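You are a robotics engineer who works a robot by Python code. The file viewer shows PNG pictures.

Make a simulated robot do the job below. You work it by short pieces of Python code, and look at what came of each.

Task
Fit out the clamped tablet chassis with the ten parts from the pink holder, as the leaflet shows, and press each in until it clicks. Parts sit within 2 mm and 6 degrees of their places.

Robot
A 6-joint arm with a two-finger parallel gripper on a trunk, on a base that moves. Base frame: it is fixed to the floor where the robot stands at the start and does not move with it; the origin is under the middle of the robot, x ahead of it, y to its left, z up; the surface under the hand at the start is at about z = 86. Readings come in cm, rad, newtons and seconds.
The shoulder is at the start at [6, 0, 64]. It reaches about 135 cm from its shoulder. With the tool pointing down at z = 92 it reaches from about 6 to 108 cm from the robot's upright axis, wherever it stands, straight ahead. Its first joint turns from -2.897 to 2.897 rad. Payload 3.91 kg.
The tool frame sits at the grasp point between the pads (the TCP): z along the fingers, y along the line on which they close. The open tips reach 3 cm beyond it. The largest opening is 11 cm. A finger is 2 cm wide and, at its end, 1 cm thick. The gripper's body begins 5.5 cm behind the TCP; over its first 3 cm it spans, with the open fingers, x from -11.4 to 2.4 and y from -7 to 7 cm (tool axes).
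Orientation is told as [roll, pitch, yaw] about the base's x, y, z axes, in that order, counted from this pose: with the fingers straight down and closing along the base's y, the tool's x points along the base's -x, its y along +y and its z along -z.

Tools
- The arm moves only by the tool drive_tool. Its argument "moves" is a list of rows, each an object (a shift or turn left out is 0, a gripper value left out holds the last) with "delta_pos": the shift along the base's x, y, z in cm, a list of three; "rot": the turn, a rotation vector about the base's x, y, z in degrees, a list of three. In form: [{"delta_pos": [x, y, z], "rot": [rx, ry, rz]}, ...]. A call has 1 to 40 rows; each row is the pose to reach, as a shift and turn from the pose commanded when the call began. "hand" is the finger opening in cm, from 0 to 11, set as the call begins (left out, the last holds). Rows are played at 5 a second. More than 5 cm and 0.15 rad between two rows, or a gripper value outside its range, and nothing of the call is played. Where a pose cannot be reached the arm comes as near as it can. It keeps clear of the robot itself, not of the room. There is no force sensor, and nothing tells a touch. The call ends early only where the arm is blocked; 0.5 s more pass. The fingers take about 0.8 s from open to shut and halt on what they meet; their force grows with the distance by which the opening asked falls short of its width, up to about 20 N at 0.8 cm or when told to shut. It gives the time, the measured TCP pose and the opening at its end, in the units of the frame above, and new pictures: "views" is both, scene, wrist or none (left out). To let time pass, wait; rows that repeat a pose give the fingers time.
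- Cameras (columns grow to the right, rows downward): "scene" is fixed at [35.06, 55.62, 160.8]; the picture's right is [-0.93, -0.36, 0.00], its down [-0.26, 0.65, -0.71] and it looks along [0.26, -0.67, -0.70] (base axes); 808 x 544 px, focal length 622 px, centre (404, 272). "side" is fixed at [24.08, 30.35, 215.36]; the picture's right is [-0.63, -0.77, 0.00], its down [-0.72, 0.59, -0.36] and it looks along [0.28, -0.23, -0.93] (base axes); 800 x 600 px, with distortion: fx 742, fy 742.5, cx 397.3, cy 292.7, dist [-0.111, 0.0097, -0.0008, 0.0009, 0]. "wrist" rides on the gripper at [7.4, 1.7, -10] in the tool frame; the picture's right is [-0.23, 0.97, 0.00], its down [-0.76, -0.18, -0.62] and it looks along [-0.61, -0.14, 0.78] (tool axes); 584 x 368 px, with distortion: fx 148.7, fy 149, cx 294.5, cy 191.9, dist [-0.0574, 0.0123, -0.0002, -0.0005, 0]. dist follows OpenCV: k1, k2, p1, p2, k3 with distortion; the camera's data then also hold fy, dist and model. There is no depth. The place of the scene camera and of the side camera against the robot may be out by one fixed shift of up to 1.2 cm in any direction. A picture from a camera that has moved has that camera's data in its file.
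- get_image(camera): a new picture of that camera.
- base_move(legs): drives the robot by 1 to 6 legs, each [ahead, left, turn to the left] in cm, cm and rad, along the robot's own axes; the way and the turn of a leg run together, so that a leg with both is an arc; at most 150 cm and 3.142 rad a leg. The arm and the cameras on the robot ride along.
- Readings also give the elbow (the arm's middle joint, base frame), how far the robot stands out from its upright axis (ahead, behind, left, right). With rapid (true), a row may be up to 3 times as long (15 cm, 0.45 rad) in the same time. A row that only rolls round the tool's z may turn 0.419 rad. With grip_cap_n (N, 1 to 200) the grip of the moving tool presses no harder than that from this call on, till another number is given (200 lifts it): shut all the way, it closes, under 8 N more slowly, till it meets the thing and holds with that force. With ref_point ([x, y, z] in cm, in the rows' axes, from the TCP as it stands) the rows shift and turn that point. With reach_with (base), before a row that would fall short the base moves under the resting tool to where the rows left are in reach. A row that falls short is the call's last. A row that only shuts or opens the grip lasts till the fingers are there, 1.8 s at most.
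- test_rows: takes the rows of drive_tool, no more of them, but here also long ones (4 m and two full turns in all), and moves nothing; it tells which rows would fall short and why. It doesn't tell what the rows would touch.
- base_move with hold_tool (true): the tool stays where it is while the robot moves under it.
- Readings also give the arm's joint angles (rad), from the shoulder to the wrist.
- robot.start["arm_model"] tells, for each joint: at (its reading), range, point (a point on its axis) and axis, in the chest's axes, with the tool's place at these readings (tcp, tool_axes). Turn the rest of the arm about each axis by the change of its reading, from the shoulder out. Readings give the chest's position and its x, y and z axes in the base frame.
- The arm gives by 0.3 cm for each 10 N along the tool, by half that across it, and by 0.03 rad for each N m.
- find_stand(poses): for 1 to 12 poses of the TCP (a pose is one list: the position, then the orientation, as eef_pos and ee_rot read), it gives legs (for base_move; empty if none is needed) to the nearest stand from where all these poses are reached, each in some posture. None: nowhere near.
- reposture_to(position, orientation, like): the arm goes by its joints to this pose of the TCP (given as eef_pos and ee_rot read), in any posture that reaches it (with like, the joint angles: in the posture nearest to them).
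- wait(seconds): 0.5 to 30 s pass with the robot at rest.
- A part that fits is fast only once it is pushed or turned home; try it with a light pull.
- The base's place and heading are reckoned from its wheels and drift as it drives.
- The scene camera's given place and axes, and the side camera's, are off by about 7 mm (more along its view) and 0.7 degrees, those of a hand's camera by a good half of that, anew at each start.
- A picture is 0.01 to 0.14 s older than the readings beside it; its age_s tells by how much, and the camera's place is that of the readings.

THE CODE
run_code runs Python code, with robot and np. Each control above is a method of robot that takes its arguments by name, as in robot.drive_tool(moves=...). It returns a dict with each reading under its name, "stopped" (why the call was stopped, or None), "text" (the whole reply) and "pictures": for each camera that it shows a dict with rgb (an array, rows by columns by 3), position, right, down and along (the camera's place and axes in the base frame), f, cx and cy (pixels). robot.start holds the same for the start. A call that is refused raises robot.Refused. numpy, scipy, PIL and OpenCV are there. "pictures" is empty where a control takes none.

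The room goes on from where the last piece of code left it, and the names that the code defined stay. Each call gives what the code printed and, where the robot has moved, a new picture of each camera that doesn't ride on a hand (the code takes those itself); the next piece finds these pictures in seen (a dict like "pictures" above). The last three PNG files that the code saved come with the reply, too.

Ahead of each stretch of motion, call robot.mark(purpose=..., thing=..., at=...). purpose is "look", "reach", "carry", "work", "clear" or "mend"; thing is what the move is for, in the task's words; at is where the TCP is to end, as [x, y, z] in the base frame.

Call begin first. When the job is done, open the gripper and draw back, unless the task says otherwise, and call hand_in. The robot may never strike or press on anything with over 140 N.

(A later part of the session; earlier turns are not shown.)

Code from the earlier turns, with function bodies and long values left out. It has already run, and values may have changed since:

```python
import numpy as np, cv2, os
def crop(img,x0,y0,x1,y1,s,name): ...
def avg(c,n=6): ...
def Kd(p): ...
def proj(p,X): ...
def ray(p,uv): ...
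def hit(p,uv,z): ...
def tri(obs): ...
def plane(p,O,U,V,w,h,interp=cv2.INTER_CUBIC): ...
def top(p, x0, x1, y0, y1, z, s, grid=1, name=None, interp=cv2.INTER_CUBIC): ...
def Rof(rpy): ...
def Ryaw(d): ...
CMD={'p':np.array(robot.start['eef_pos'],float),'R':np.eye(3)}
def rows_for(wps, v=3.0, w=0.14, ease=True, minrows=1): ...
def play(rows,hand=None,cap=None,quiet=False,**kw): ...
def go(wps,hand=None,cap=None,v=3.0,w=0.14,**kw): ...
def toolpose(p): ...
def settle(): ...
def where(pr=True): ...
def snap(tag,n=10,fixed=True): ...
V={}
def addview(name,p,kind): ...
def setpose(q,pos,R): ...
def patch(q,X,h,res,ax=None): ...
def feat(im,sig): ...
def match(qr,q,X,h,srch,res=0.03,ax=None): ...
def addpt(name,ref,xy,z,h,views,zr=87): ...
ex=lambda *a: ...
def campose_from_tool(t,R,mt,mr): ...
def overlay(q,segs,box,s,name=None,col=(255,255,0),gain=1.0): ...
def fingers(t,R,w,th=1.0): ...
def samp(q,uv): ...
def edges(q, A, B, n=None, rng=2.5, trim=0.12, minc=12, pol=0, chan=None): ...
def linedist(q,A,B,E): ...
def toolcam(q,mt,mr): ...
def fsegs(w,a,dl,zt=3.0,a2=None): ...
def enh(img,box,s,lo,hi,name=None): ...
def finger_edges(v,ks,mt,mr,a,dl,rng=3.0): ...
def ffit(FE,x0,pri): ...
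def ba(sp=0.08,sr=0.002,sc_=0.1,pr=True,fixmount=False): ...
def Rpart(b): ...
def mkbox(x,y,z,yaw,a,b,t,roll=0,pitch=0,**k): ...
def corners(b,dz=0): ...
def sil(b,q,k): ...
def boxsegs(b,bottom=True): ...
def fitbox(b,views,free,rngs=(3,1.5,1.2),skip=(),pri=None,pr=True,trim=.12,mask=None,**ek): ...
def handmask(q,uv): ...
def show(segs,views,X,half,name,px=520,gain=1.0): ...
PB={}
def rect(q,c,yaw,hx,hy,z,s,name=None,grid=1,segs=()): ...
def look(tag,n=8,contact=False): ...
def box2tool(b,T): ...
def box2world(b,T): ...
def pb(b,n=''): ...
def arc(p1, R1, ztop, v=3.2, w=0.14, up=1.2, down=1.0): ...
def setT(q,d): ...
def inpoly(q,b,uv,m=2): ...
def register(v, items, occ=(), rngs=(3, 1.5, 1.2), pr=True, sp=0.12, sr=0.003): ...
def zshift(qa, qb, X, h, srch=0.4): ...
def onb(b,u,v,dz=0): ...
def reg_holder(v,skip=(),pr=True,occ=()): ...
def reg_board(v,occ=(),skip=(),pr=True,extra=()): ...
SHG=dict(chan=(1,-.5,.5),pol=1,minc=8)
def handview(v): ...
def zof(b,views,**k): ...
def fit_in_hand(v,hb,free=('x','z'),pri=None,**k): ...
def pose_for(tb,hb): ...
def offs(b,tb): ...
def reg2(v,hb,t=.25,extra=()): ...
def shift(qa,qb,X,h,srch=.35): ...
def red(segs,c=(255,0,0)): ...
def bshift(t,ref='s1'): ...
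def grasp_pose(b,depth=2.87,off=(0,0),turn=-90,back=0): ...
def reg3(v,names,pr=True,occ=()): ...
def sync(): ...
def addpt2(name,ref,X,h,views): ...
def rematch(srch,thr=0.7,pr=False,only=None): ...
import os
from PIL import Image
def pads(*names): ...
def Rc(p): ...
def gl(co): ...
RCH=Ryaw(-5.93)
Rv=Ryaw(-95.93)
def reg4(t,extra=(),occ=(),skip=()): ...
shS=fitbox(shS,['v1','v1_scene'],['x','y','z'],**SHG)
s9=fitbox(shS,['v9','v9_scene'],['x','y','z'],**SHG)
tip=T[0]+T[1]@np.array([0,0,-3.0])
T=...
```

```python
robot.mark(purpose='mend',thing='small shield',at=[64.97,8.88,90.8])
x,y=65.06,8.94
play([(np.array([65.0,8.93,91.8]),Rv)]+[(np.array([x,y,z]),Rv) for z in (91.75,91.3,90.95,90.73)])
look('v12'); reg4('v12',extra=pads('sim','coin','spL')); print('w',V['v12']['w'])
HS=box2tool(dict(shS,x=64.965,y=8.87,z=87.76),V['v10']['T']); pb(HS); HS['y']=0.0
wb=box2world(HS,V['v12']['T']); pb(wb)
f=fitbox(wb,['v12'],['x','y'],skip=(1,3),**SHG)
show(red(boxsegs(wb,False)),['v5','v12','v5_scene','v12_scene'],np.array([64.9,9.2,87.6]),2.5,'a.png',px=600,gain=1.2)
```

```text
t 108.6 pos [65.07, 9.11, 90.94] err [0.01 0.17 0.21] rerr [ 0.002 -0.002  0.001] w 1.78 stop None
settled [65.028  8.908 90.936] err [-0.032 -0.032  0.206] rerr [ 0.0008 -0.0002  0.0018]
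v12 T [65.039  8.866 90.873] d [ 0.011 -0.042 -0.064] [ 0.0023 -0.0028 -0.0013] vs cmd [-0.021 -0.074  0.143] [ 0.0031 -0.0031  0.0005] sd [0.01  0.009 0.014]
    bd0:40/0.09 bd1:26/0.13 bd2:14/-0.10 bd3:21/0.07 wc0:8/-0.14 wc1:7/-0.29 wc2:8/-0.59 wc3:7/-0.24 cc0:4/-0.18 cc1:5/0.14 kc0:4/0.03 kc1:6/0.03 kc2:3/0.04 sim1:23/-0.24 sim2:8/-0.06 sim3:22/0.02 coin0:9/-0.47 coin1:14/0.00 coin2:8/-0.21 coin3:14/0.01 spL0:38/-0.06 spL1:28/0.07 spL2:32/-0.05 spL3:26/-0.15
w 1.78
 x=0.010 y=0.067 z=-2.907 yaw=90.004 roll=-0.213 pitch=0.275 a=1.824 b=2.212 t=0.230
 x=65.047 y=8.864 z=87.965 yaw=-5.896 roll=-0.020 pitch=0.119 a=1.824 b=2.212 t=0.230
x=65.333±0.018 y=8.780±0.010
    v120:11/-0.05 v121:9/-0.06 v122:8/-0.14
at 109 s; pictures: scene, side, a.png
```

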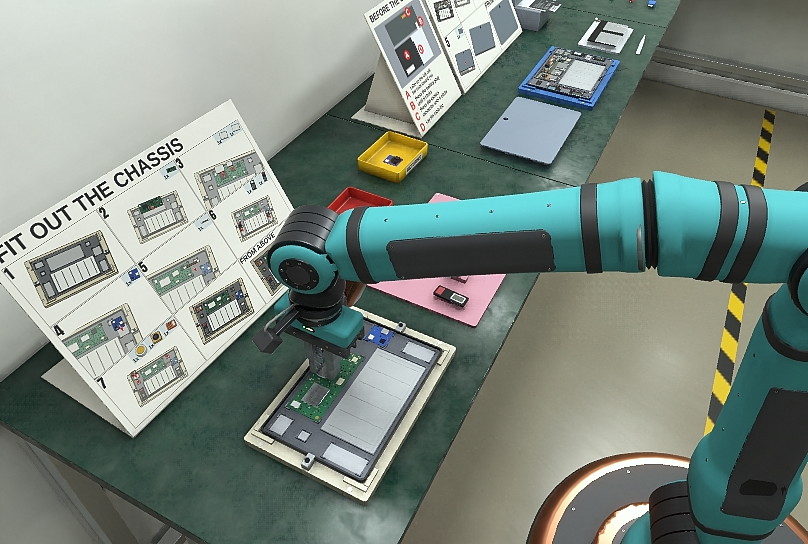

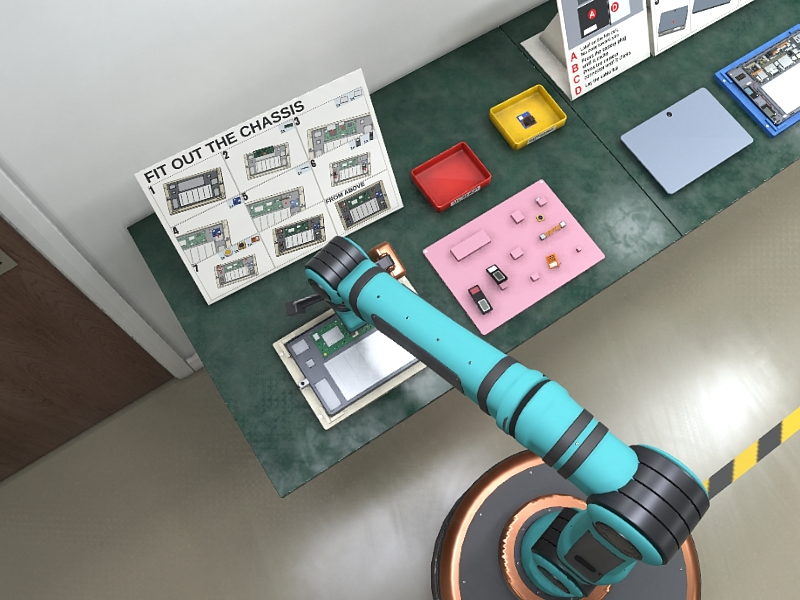

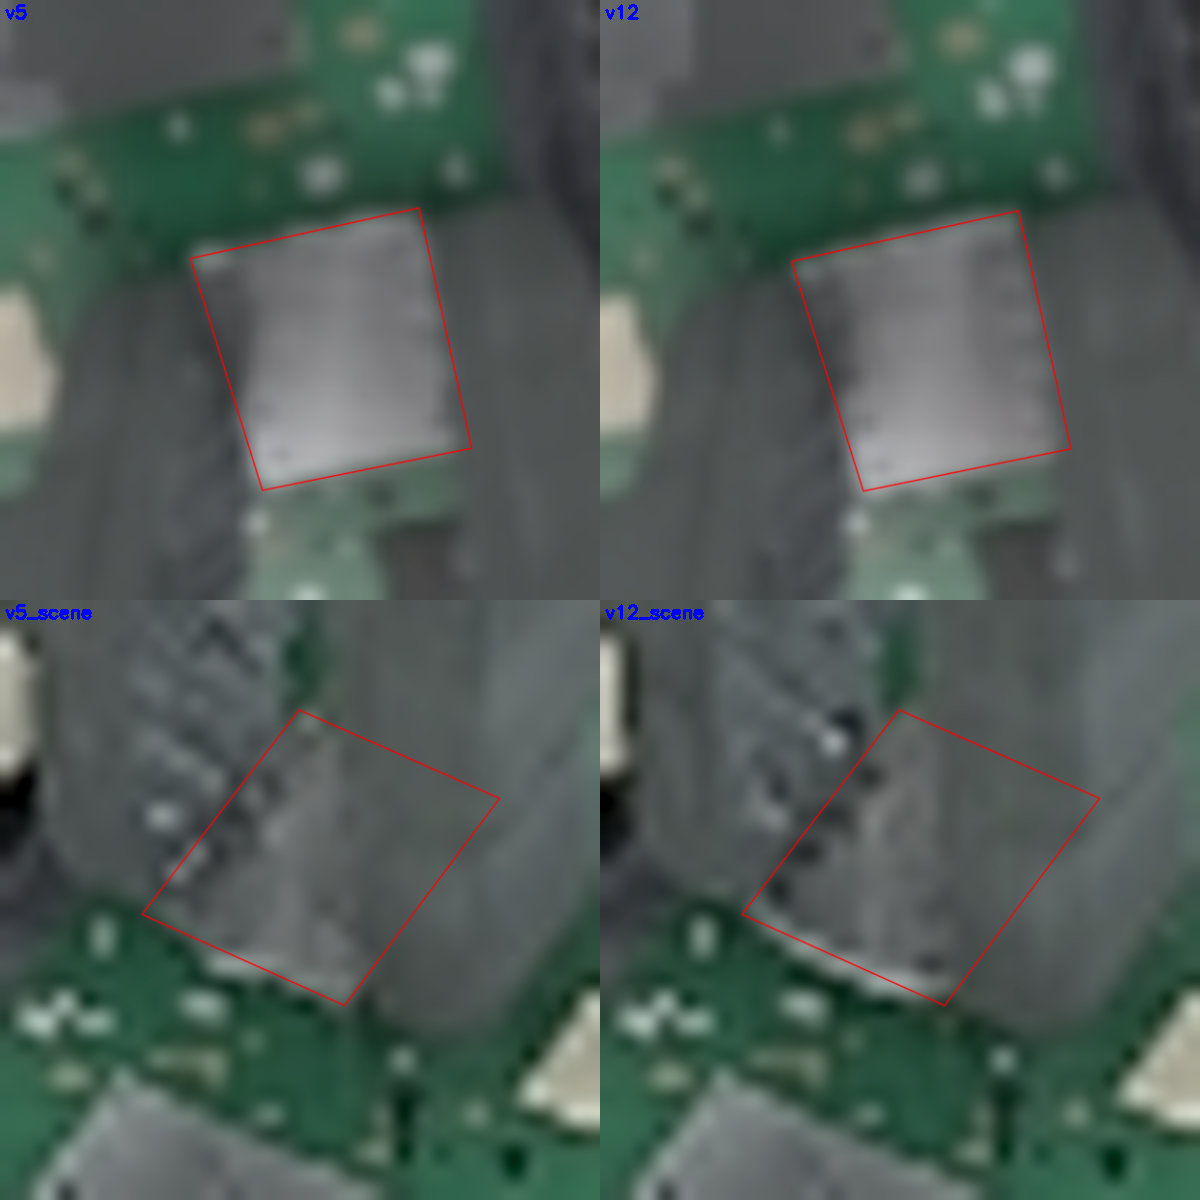

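```python
go([(CMD['p']+np.array([-0.04,0.0,-0.06]),Rv)],v=0.5)
play([(CMD['p'],Rv)],hand=2.3,cap=8)
look('v13'); reg4('v13',extra=pads('sim','coin','spL'))
s13=fitbox(shS,['v13','v13_scene'],['x','y','z'],**SHG)
show(red(boxsegs(shS,False)),['v6','v13','v6_scene','v13_scene'],np.array([64.9,9.0,87.6]),2.2,'a.png',px=600,gain=1.2)
```

```text
t 109.1 pos [64.91, 9.05, 90.82] err [-0.11  0.11  0.15] rerr [ 0.004 -0.002  0.001] w 1.78 stop None
t 109.6 pos [64.91, 9.03, 90.79] err [-0.11  0.09  0.12] rerr [ 0.002 -0.     0.   ] w 2.28 stop None
settled [64.909  8.918 90.754] err [-0.111 -0.022  0.084] rerr [0.0016 0.001  0.0009]
v13 T [65.03   8.791 90.715] d [ 0.121 -0.126 -0.039] [ 0.002  -0.0031 -0.0005] vs cmd [ 0.01  -0.149  0.045] [ 0.0036 -0.0021  0.0004] sd [0.009 0.009 0.014]
    bd0:40/0.16 bd1:26/0.14 bd2:19/-0.12 bd3:21/0.10 wc0:9/-0.14 wc1:7/-0.19 wc2:8/-0.51 wc3:7/-0.26 cc0:4/-0.00 cc1:5/0.17 kc0:6/-0.03 kc1:6/0.04 kc2:5/0.14 sim1:23/-0.31 sim2:8/-0.03 sim3:20/0.04 coin0:9/-0.36 coin1:14/-0.04 coin2:8/-0.20 coin3:14/0.01 spL0:39/-0.07 spL1:29/0.09 spL2:33/-0.03 spL3:27/-0.13
x=64.970±0.009 y=8.862±0.020 z=87.925±0.037
    v130:12/-0.08 v131:11/0.07 v132:11/-0.68 v133:13/-0.02 v13_scene0:7/-0.42 v13_scene1:3/-0.30 v13_scene2:2/-0.59 v13_scene3:8/-0.03
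at 110 s; pictures: scene, side, a.png
```

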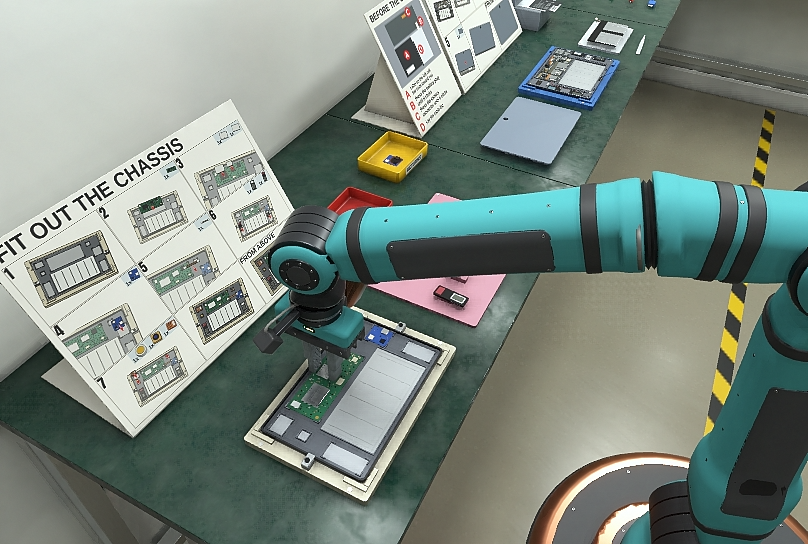

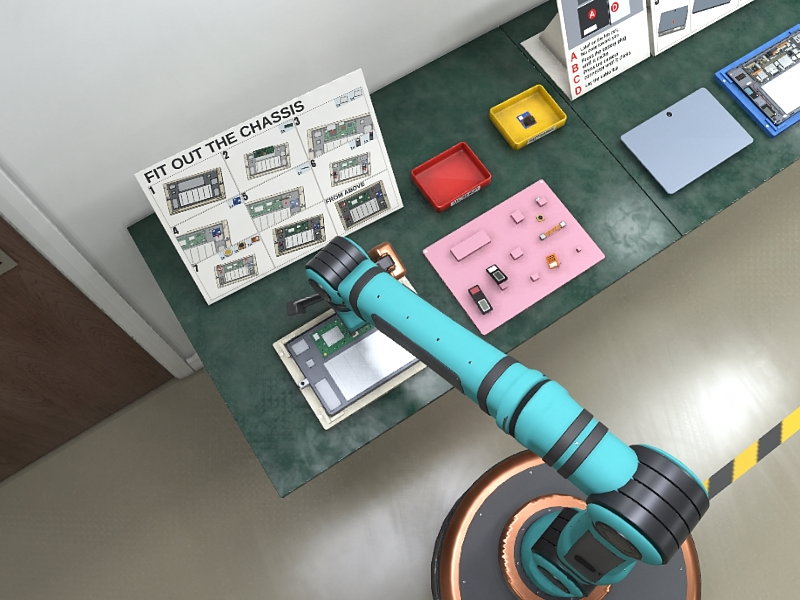

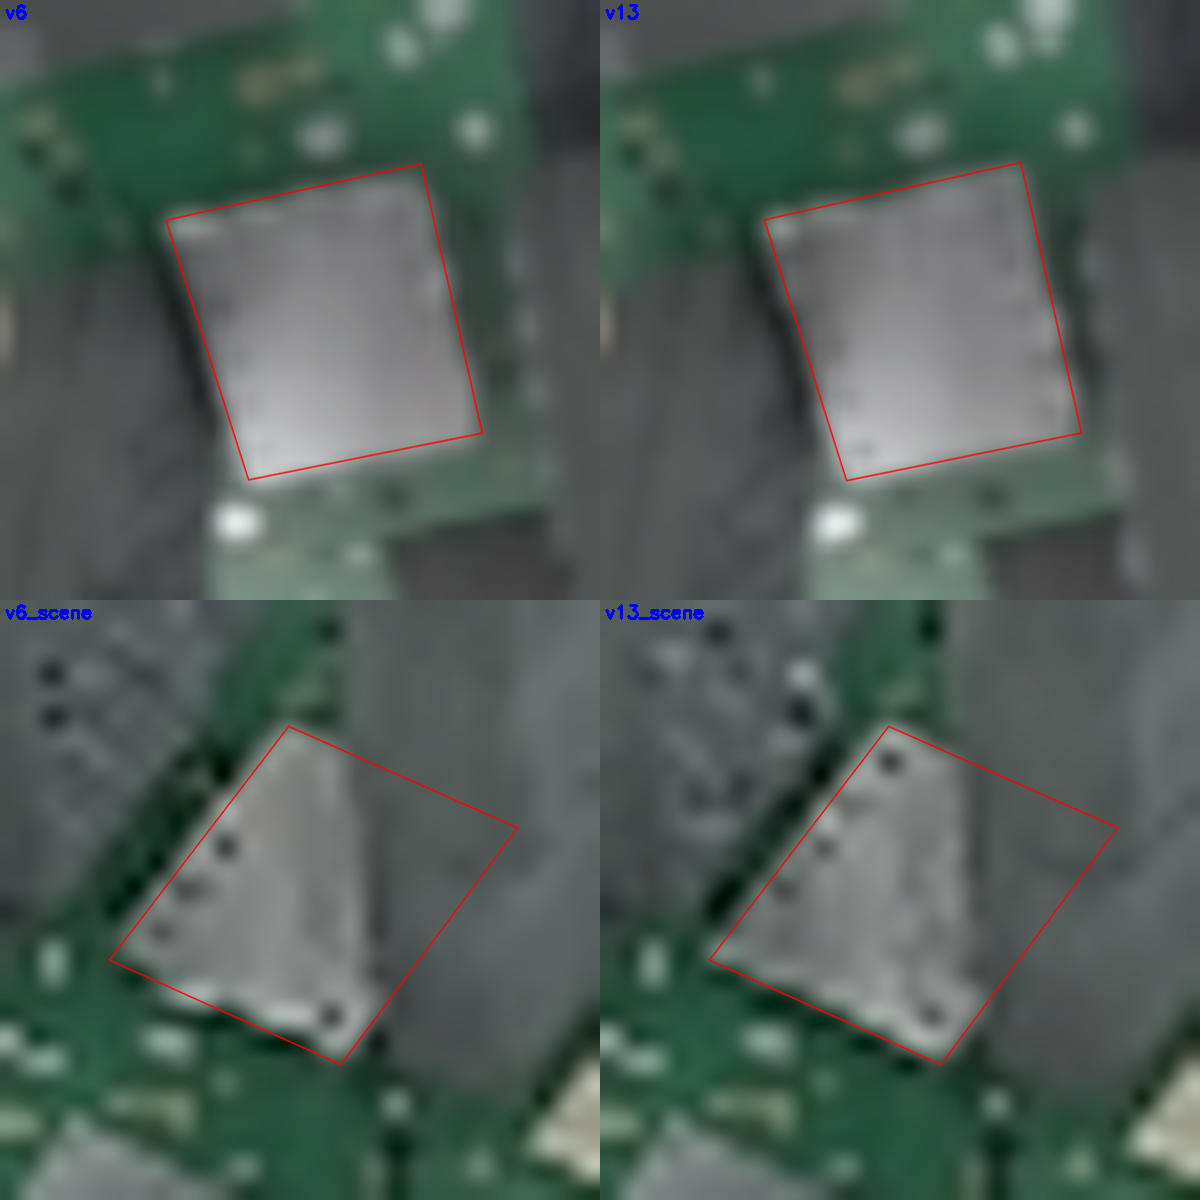

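```python
robot.mark(purpose='work',thing='small shield',at=[64.97,8.86,90.82])
x,y=65.04,8.97
play([(np.array([CMD['p'][0],CMD['p'][1],91.1]),Rv),(np.array([x,y,91.45]),Rv)])
play([(np.array([x,y,z]),Rv) for z in (91.4,91.2,90.95,90.7,90.4,90.12)],hand=0,cap=200)
look('v14',contact=True); reg4('v14',extra=pads('sim','coin','spL'))
play([(np.array([x,y,z]),Rv) for z in (91.0,91.4)])
look('v15'); reg4('v15',extra=pads('sim','coin','spL'))
def rawcmp(tags,X,hw=14,hh=11,s=20,g=1.3,name='a.png',cols=3):
    c0=proj(V[tags[0]],np.array(X)); x0,y0=int(c0[0])-hw,int(c0[1])-hh
    ims=[]
    for t in tags:
        a=V[t]['rgb'][y0:y0+2*hh,x0:x0+2*hw].astype(float)
        im=cv2.resize(np.clip(a*g,0,255).astype(np.uint8),None,fx=s,fy=s,interpolation=cv2.INTER_NEAREST)
        cv2.putText(im,t,(4,18),0,0.6,(255,0,0),2); ims.append(im)
    while len(ims)%cols: ims.append(np.zeros_like(ims[0]))
    Image.fromarray(np.vstack([np.hstack(ims[i:i+cols]) for i in range(0,len(ims),cols)])).save(name)
rawcmp(['v7_scene','v8_scene','v9_scene','v14_scene','v15_scene','v1_scene'],[64.97,9.2,87.7])
```

```text
t 110.4 pos [65.01, 9.09, 91.33] err [-0.03  0.12 -0.12] rerr [ 0.002 -0.     0.   ] w 2.28 stop None
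t 112.0 pos [64.8, 9.1, 90.89] err [-0.24  0.13  0.77] rerr [ 0.002 -0.002  0.   ] w 0.0 stop None
settled [64.816  8.995 90.775] err [-0.224  0.025  0.655] rerr [0.0001 0.0009 0.0005]
v14 T [64.896  8.871 90.841] d [ 0.08  -0.124  0.066] [ 0.0021 -0.0033 -0.    ] vs cmd [-0.144 -0.099  0.721] [ 0.0022 -0.0024  0.0004] sd [0.01  0.009 0.021]
    bd0:40/0.15 bd1:32/0.10 bd3:26/0.04 wc0:8/-0.08 wc1:7/-0.19 wc2:8/-0.33 wc3:7/-0.20 cc0:4/-0.12 cc1:5/0.09 cc2:3/-0.07 cc3:5/-0.06 sim1:20/-0.29 sim2:8/-0.00 sim3:22/0.02 coin0:9/-0.43 coin1:14/-0.00 coin2:8/-0.18 coin3:14/0.12 spL0:39/-0.05 spL1:28/0.09 spL2:33/-0.07 spL3:26/-0.13
t 112.9 pos [64.83, 9.04, 91.46] err [-0.21  0.07  0.06] rerr [ 0.002 -0.     0.   ] w 0.0 stop None
settled [64.774  8.825 91.475] err [-0.266 -0.145  0.075] rerr [0.0015 0.0011 0.0017]
v15 T [64.941  8.876 91.383] d [ 0.167  0.051 -0.092] [ 0.0023 -0.002  -0.0012] vs cmd [-0.099 -0.094 -0.017] [ 0.0038 -0.0008  0.0006] sd [0.011 0.011 0.023]
    bd0:40/0.14 bd1:32/0.08 bd3:27/0.08 wc0:8/-0.15 wc1:7/0.02 wc2:8/-0.27 wc3:7/-0.06 cc0:3/-0.29 cc1:5/0.12 cc2:3/-0.10 cc3:5/0.02 sim1:20/-0.30 sim2:8/-0.05 sim3:23/-0.01 coin0:9/-0.42 coin1:13/-0.04 coin2:8/-0.27 coin3:13/0.04 spL0:36/-0.04 spL1:25/0.02 spL2:31/-0.06 spL3:24/-0.12
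at 113 s; pictures: scene, side, a.png
```

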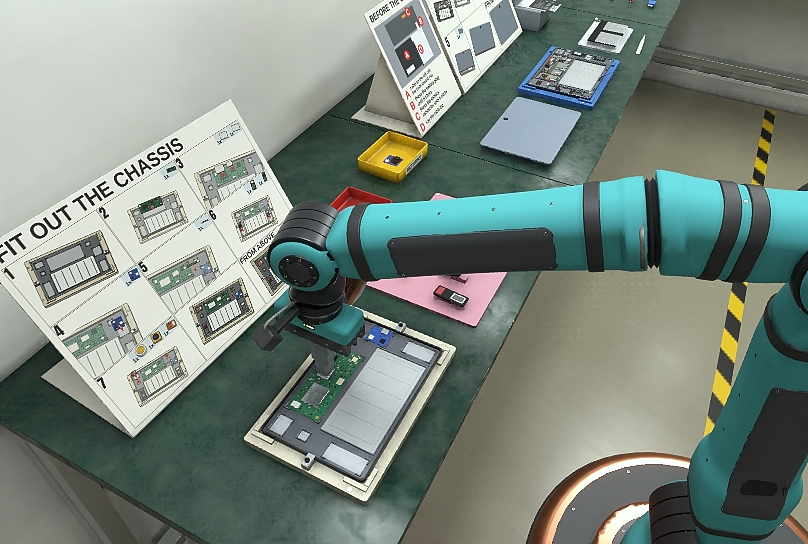

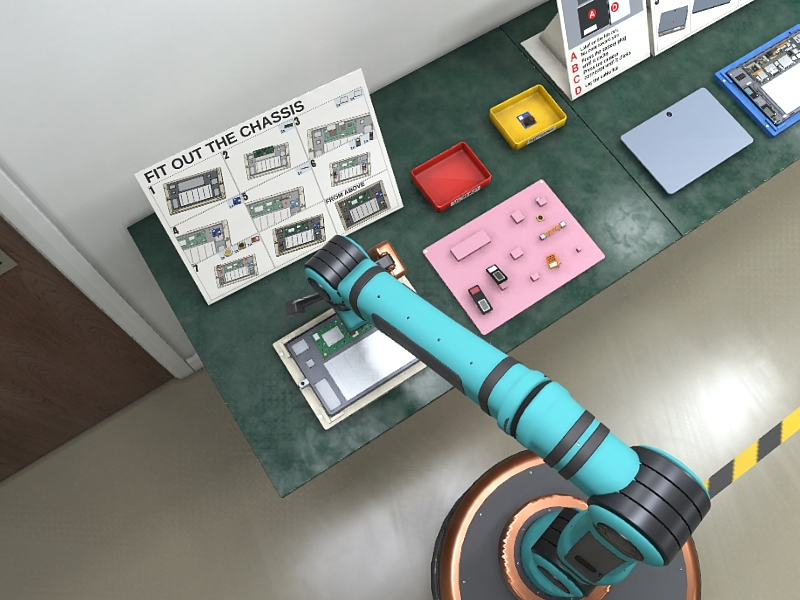

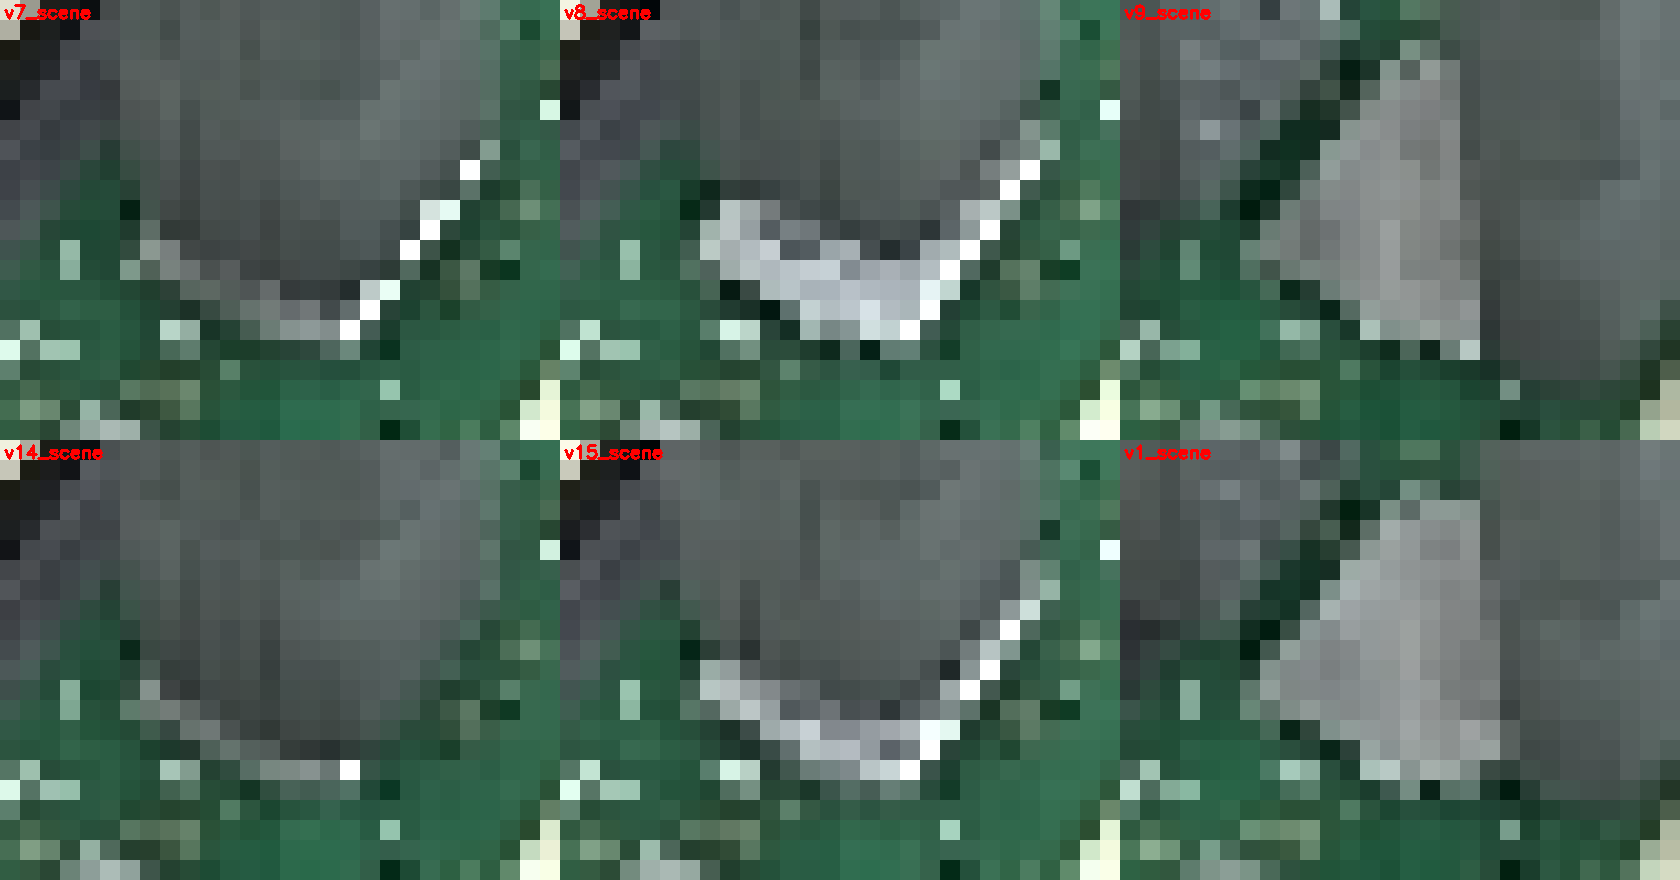

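```python
for t in ['b9','s1','s4','s6','s7','s8','s9','s11','s12','s13','s15','s16','s17','t1','t3','t4','t5','t6','t7','t8','t9','t10','t11','t12','t13','t14','t15','u1','u13','v7','v8','v14','v15']:
    print(t.ljust(4),end=' '); bshift(t)
```

```text
b9   b9   -0.014 -0.000 (0.99)| 0.002  0.003 (0.99)|-0.002  0.011 (0.99)| 0.002  0.001 (0.95)
s1   s1    0.000  0.000 (1.00)| 0.000 -0.000 (1.00)| 0.000 -0.000 (1.00)|-0.000 -0.001 (1.00)
s4   s4   -0.011  0.032 (0.97)|-0.001 -0.002 (0.99)|-0.035 -0.012 (0.96)|-0.084  0.014 (0.71)
s6   s6   -0.025  0.026 (0.97)| 0.002 -0.001 (0.98)|-0.104 -0.042 (0.70)|   None            
s7   s7   -0.031  0.035 (0.96)|-0.003 -0.005 (0.98)|-0.103 -0.048 (0.67)|   None            
s8   s8   -0.010  0.030 (0.97)|-0.001 -0.001 (0.98)|-0.044 -0.005 (0.94)|-0.098  0.017 (0.64)
s9   s9   -0.023  0.030 (0.97)|-0.002 -0.002 (0.98)|-0.096 -0.043 (0.70)|-0.079 -0.015 (0.44)
s11  s11  -0.026  0.029 (0.96)| 0.001  0.002 (0.98)|-0.099 -0.033 (0.75)|-0.074 -0.003 (0.46)
s12  s12  -0.024  0.023 (0.97)| 0.002 -0.002 (0.98)|-0.124 -0.046 (0.62)|   None            
s13  s13  -0.011  0.032 (0.97)|-0.002 -0.001 (0.99)|-0.012 -0.013 (0.97)|-0.054  0.003 (0.83)
s15  s15  -0.031  0.027 (0.97)|-0.002  0.000 (0.97)|-0.137 -0.057 (0.59)|   None            
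s16  s16  -0.025  0.022 (0.97)|-0.000 -0.001 (0.97)|-0.122 -0.047 (0.62)|   None            
s17  s17  -0.028  0.022 (0.97)|-0.000 -0.001 (0.98)|-0.055 -0.009 (0.93)|-0.104  0.026 (0.59)
t1   t1   -0.001 -0.002 (1.00)| 0.002 -0.001 (1.00)|-0.003 -0.000 (1.00)| 0.004 -0.004 (0.98)
t3   t3   -0.001  0.010 (0.98)| 0.001  0.001 (0.99)|-0.021 -0.003 (0.98)| 0.001 -0.007 (0.96)
t4   t4   -0.003  0.008 (0.98)| 0.000 -0.003 (0.98)|-0.028  0.010 (0.97)| 0.001 -0.007 (0.96)
t5   t5   -0.003  0.010 (0.98)|-0.000  0.000 (0.99)|-0.036  0.012 (0.95)|-0.001 -0.006 (0.96)
t6   t6   -0.002  0.010 (0.98)| 0.001  0.001 (0.99)|-0.016 -0.005 (0.98)| 0.000 -0.007 (0.96)
t7   t7   -0.001  0.010 (0.98)| 0.001  0.002 (0.99)|-0.021 -0.003 (0.98)| 0.001 -0.007 (0.96)
t8   t8   -0.001  0.003 (0.99)| 0.005 -0.001 (0.98)|-0.027  0.013 (0.97)|-0.005 -0.004 (0.95)
t9   t9    0.032 -0.018 (0.97)| 0.019 -0.008 (0.97)|-0.028  0.007 (0.94)| 0.004 -0.009 (0.95)
t10  t10   0.044  0.027 (0.97)| 0.037  0.017 (0.97)| 0.004  0.026 (0.96)| 0.021  0.016 (0.94)
t11  t11     None            |   None            |   None            |   None            
t12  t12   0.135 -0.182 (0.96)| 0.141 -0.182 (0.94)| 0.095 -0.208 (0.93)| 0.112 -0.217 (0.90)
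t13  t13   0.075 -0.083 (0.96)| 0.075 -0.093 (0.95)| 0.009 -0.059 (0.91)| 0.049 -0.102 (0.87)
t14  t14  -0.011  0.003 (0.98)| 0.002  0.002 (0.99)|-0.092 -0.083 (0.46)|-0.067 -0.042 (0.56)
t15  t15  -0.008 -0.006 (0.98)| 0.009 -0.001 (0.99)|   None            |-0.010 -0.001 (0.92)
u1   u1    0.009 -0.009 (0.99)| 0.007 -0.003 (1.00)|-0.001  0.002 (1.00)|-0.005 -0.001 (0.97)
u13  u13   0.012 -0.005 (0.99)| 0.009 -0.002 (0.99)|-0.006  0.008 (0.99)|-0.009  0.003 (0.96)
v7   v7   -0.002  0.001 (0.98)| 0.009 -0.002 (0.98)|-0.012  0.014 (0.98)|-0.004  0.015 (0.93)
v8   v8   -0.002  0.001 (0.98)| 0.010 -0.001 (0.98)|-0.012  0.002 (0.99)|-0.007 -0.002 (0.95)
v14  v14  -0.001  0.003 (0.98)| 0.009 -0.001 (0.98)|-0.017  0.017 (0.98)|-0.008  0.013 (0.94)
v15  v15  -0.002  0.001 (0.98)| 0.010 -0.001 (0.98)|-0.012  0.001 (0.99)|-0.006 -0.001 (0.94)
at 113 s; pictures: none, as the robot has not moved
```

```python
X=np.array([54.95,-32.95,87.3])
show([],['u0','u1','u2','s1'],X,3.2,'a.png',px=750,gain=1.1)
show([],['v15_scene','v15_side','u4','u7'],X,3.2,'b.png',px=600,gain=1.1) if False else None
show([],['t1','s2','w1','w2'],X,3.2,'b.png',px=750,gain=1.1)
show([],['u4','u7','u13','u10'],np.array([62.07,5.18,87.65]),1.6,'c.png',px=700,gain=1.0)
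```

```text
at 113 s; pictures: a.png, b.png, c.png
```

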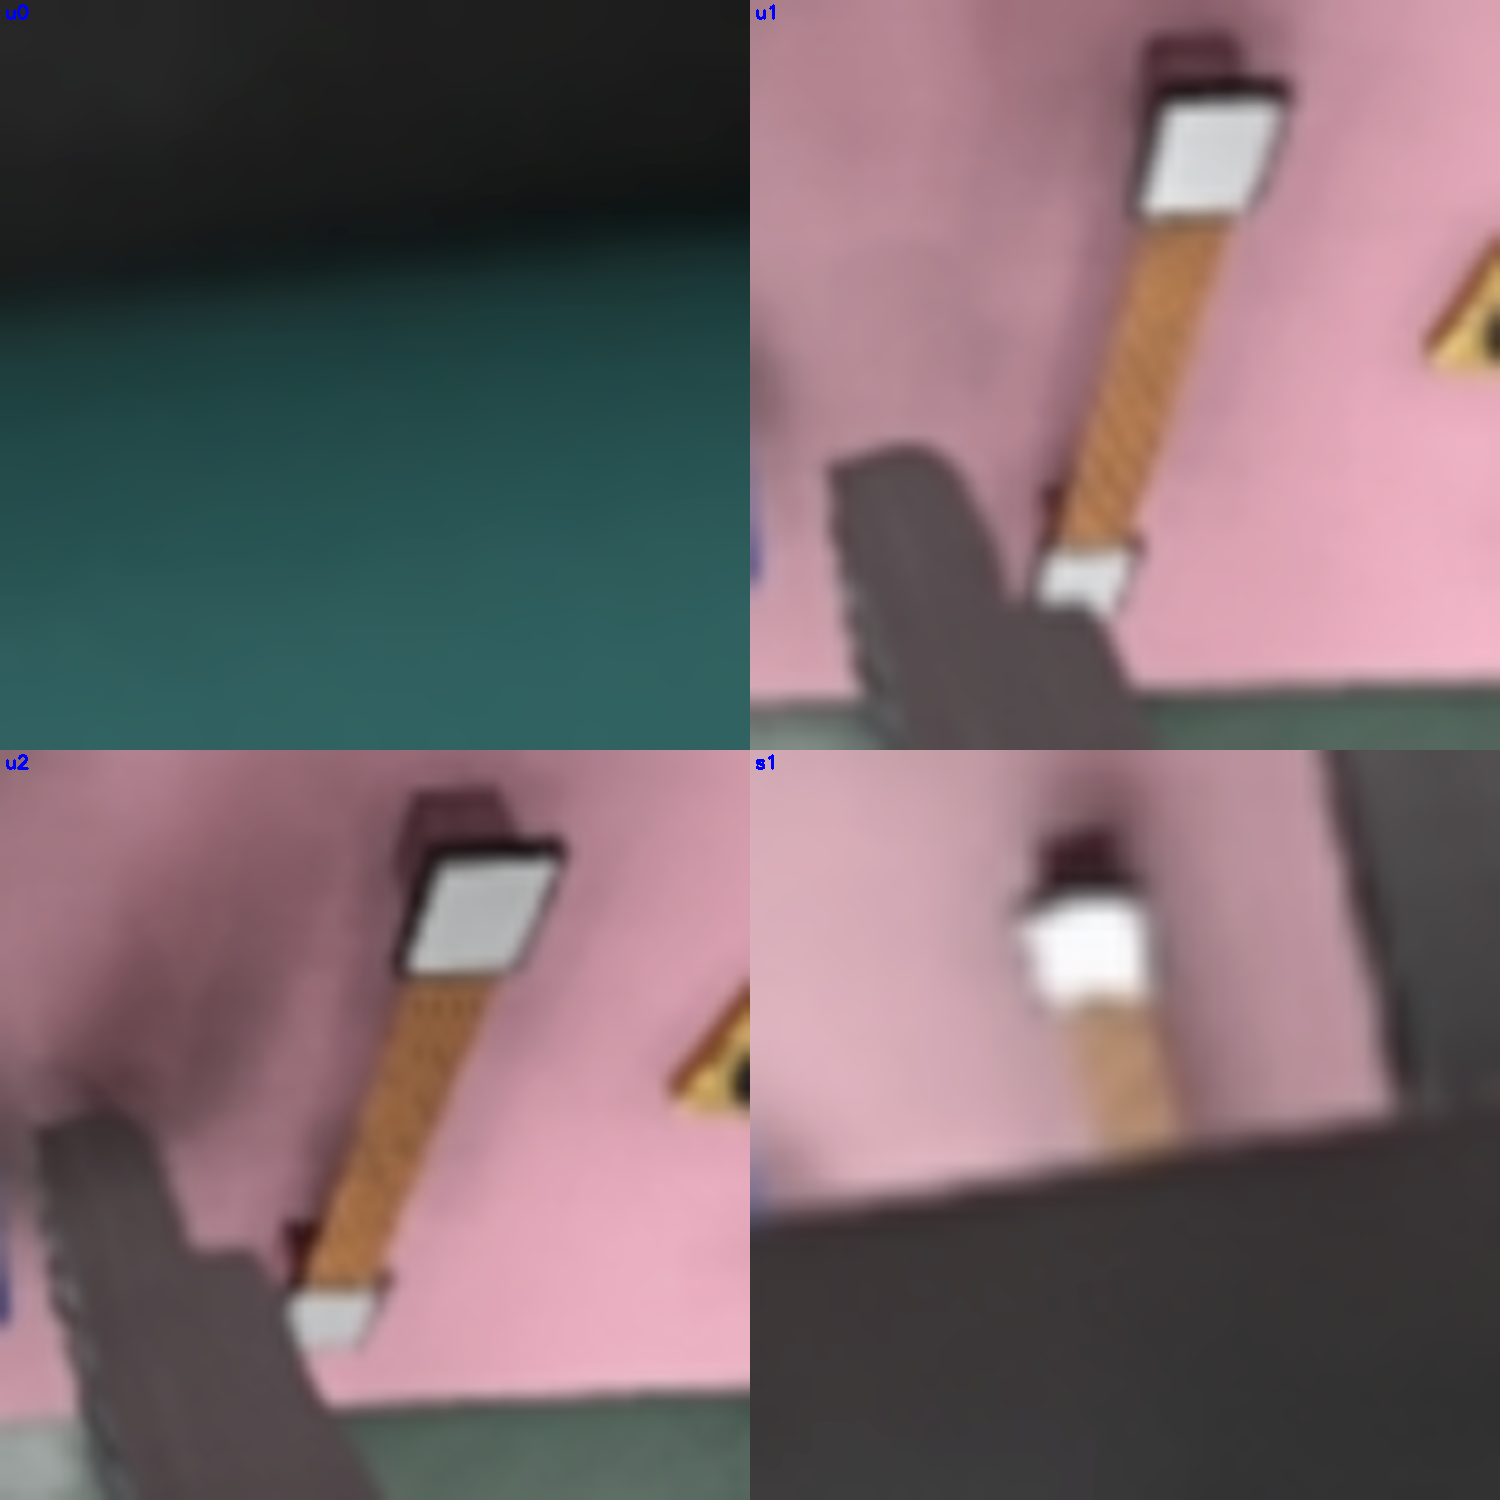

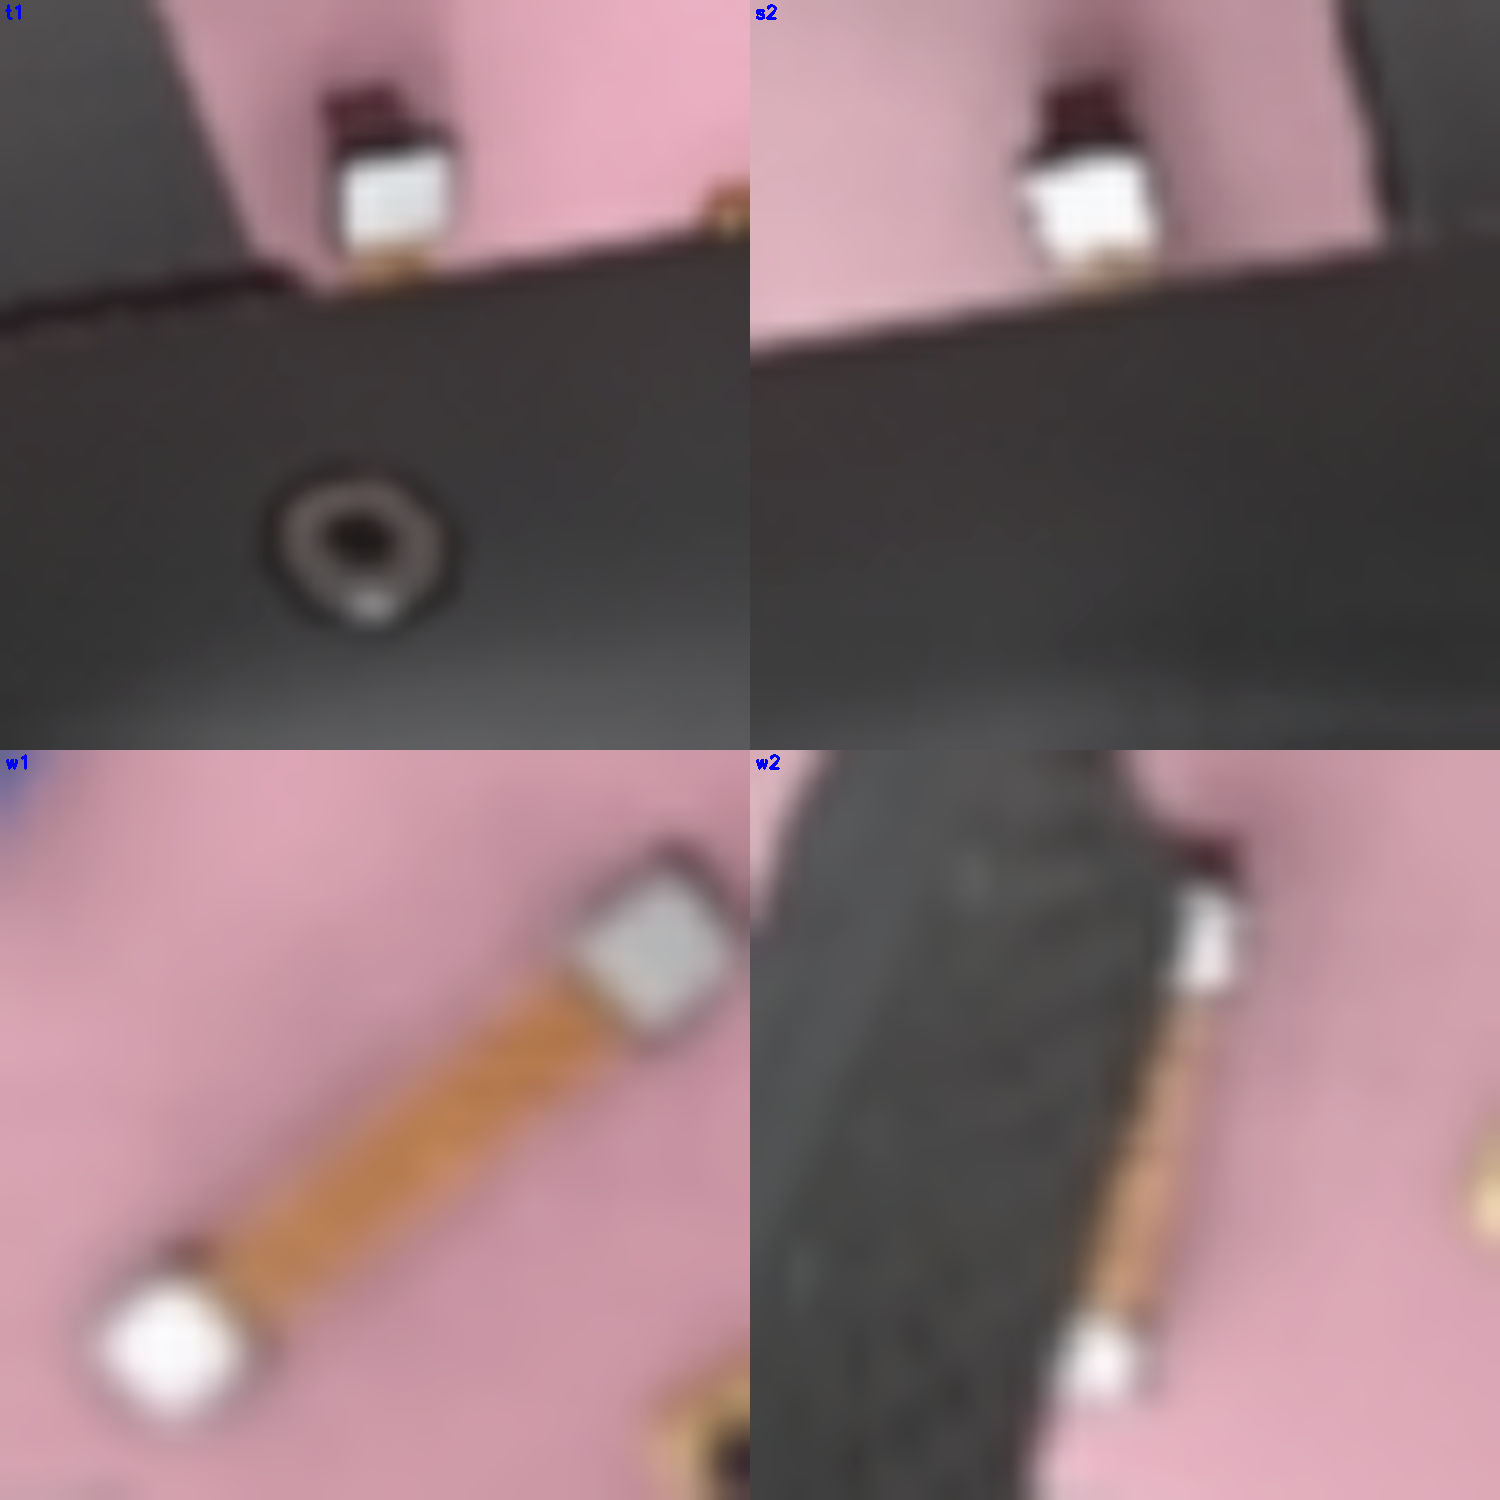

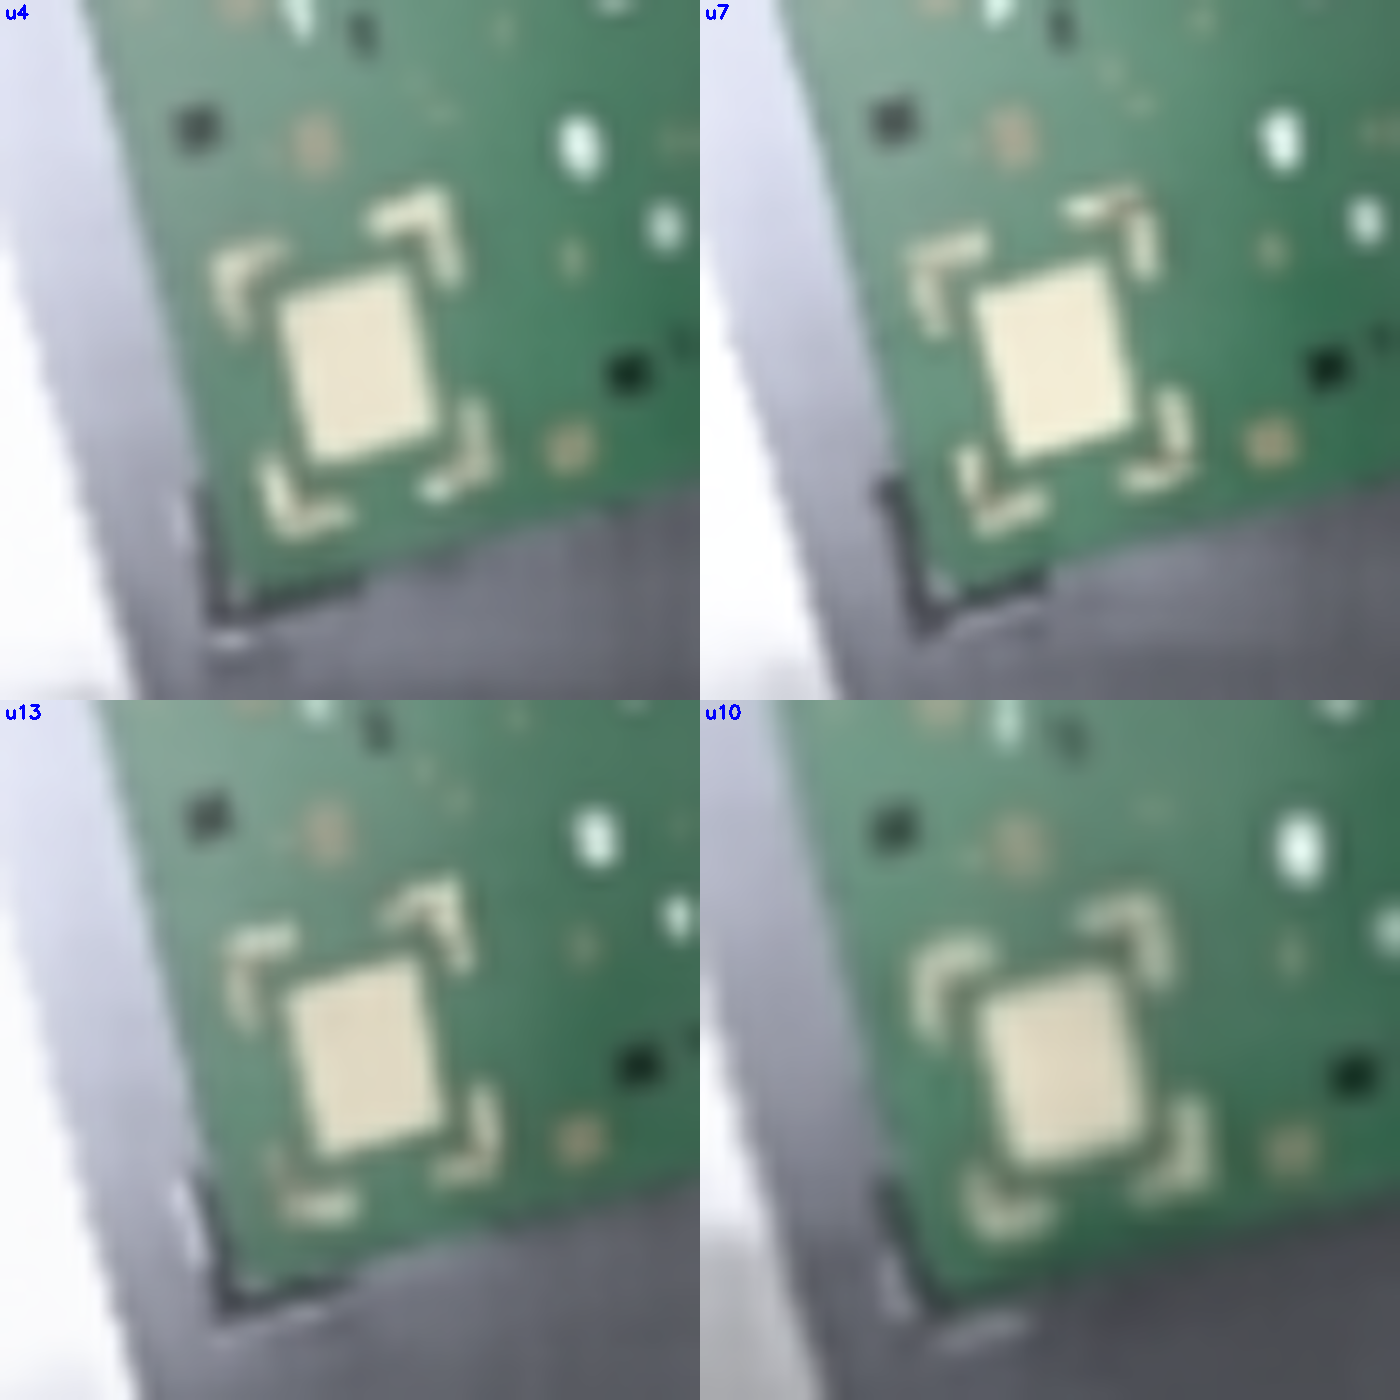

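```python
fa=PB['flexA']; fb=PB['flexB']
yawF=np.degrees(np.arctan2(-(fa['x']-fb['x']),fa['y']-fb['y'])); print(yawF)
pg=np.array([fa['x'],fa['y'],fa['z']+2.87]); Rg=Ryaw(yawF-90)
robot.mark(purpose='reach',thing='flex cable',at=[float(v) for v in pg])
rows=arc(pg+np.array([0,0.08,0.7]),Rg,94.0,v=3.8)
play(rows,hand=2.2,cap=200)
look('f1')
reg3('f1',['plate','sim','flexA','flexB','spR'])
T=V['f1']['T']
f=fitbox(dict(fa,yaw=yawF),['f1','f1_scene','u1','u2'],['x','y','z','a','b'],chan=(0,1,0),pol=1,trim=0.1)
show(red(boxsegs(f,False)+boxsegs(dict(fb,yaw=yawF),False)),['f1','f1_scene'],np.array([55.1,-31.5,87.4]),3.5,'a.png',px=800)
Image.fromarray(V['f1']['rgb']).resize((1168,736),Image.LANCZOS).save('b.png')
```

```text
-5.712754444546028
t 117.2 pos [55.06, -30.18, 91.32] err [-0.14  0.21  0.31] rerr [ 0.002  0.002 -0.003] w 2.2 stop None
settled [ 55.071 -30.315  91.335] err [-0.128  0.08   0.327] rerr [ 0.002   0.0029 -0.0041]
f1 T [ 55.084 -30.36   91.203] d [ 0.014 -0.046 -0.132] [-0.0008  0.0007  0.0036] vs cmd [-0.114  0.035  0.196] [ 0.0013  0.0036 -0.0005] sd [0.015 0.017 0.015]
    plate1:30/-0.05 plate2:17/-0.43 sim0:13/-0.37 sim1:10/-0.18 sim2:11/-0.14 sim3:8/0.81 flexA0:3/0.27 flexA1:4/0.31 flexA2:3/0.15 flexA3:4/0.03 flexB0:3/-0.14 flexB1:3/0.62 flexB2:3/0.42 flexB3:3/-0.04 spR2:25/-0.22
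x=55.182±0.006 y=-30.465±0.012 z=87.463±0.015 a=0.824±0.008 b=0.946±0.009
    f10:5/0.09 f11:5/-0.16 f12:5/-0.10 f13:5/-0.01 f1_scene0:3/-0.16 f1_scene1:3/-0.43 f1_scene2:3/-0.27 f1_scene3:3/-0.13 u10:6/-0.05 u11:6/0.06 u12:6/-0.03 u13:6/-0.02 u20:7/-0.01 u21:7/0.02 u22:7/0.22 u23:8/0.06
at 117 s; pictures: scene, side, a.png, b.png
```

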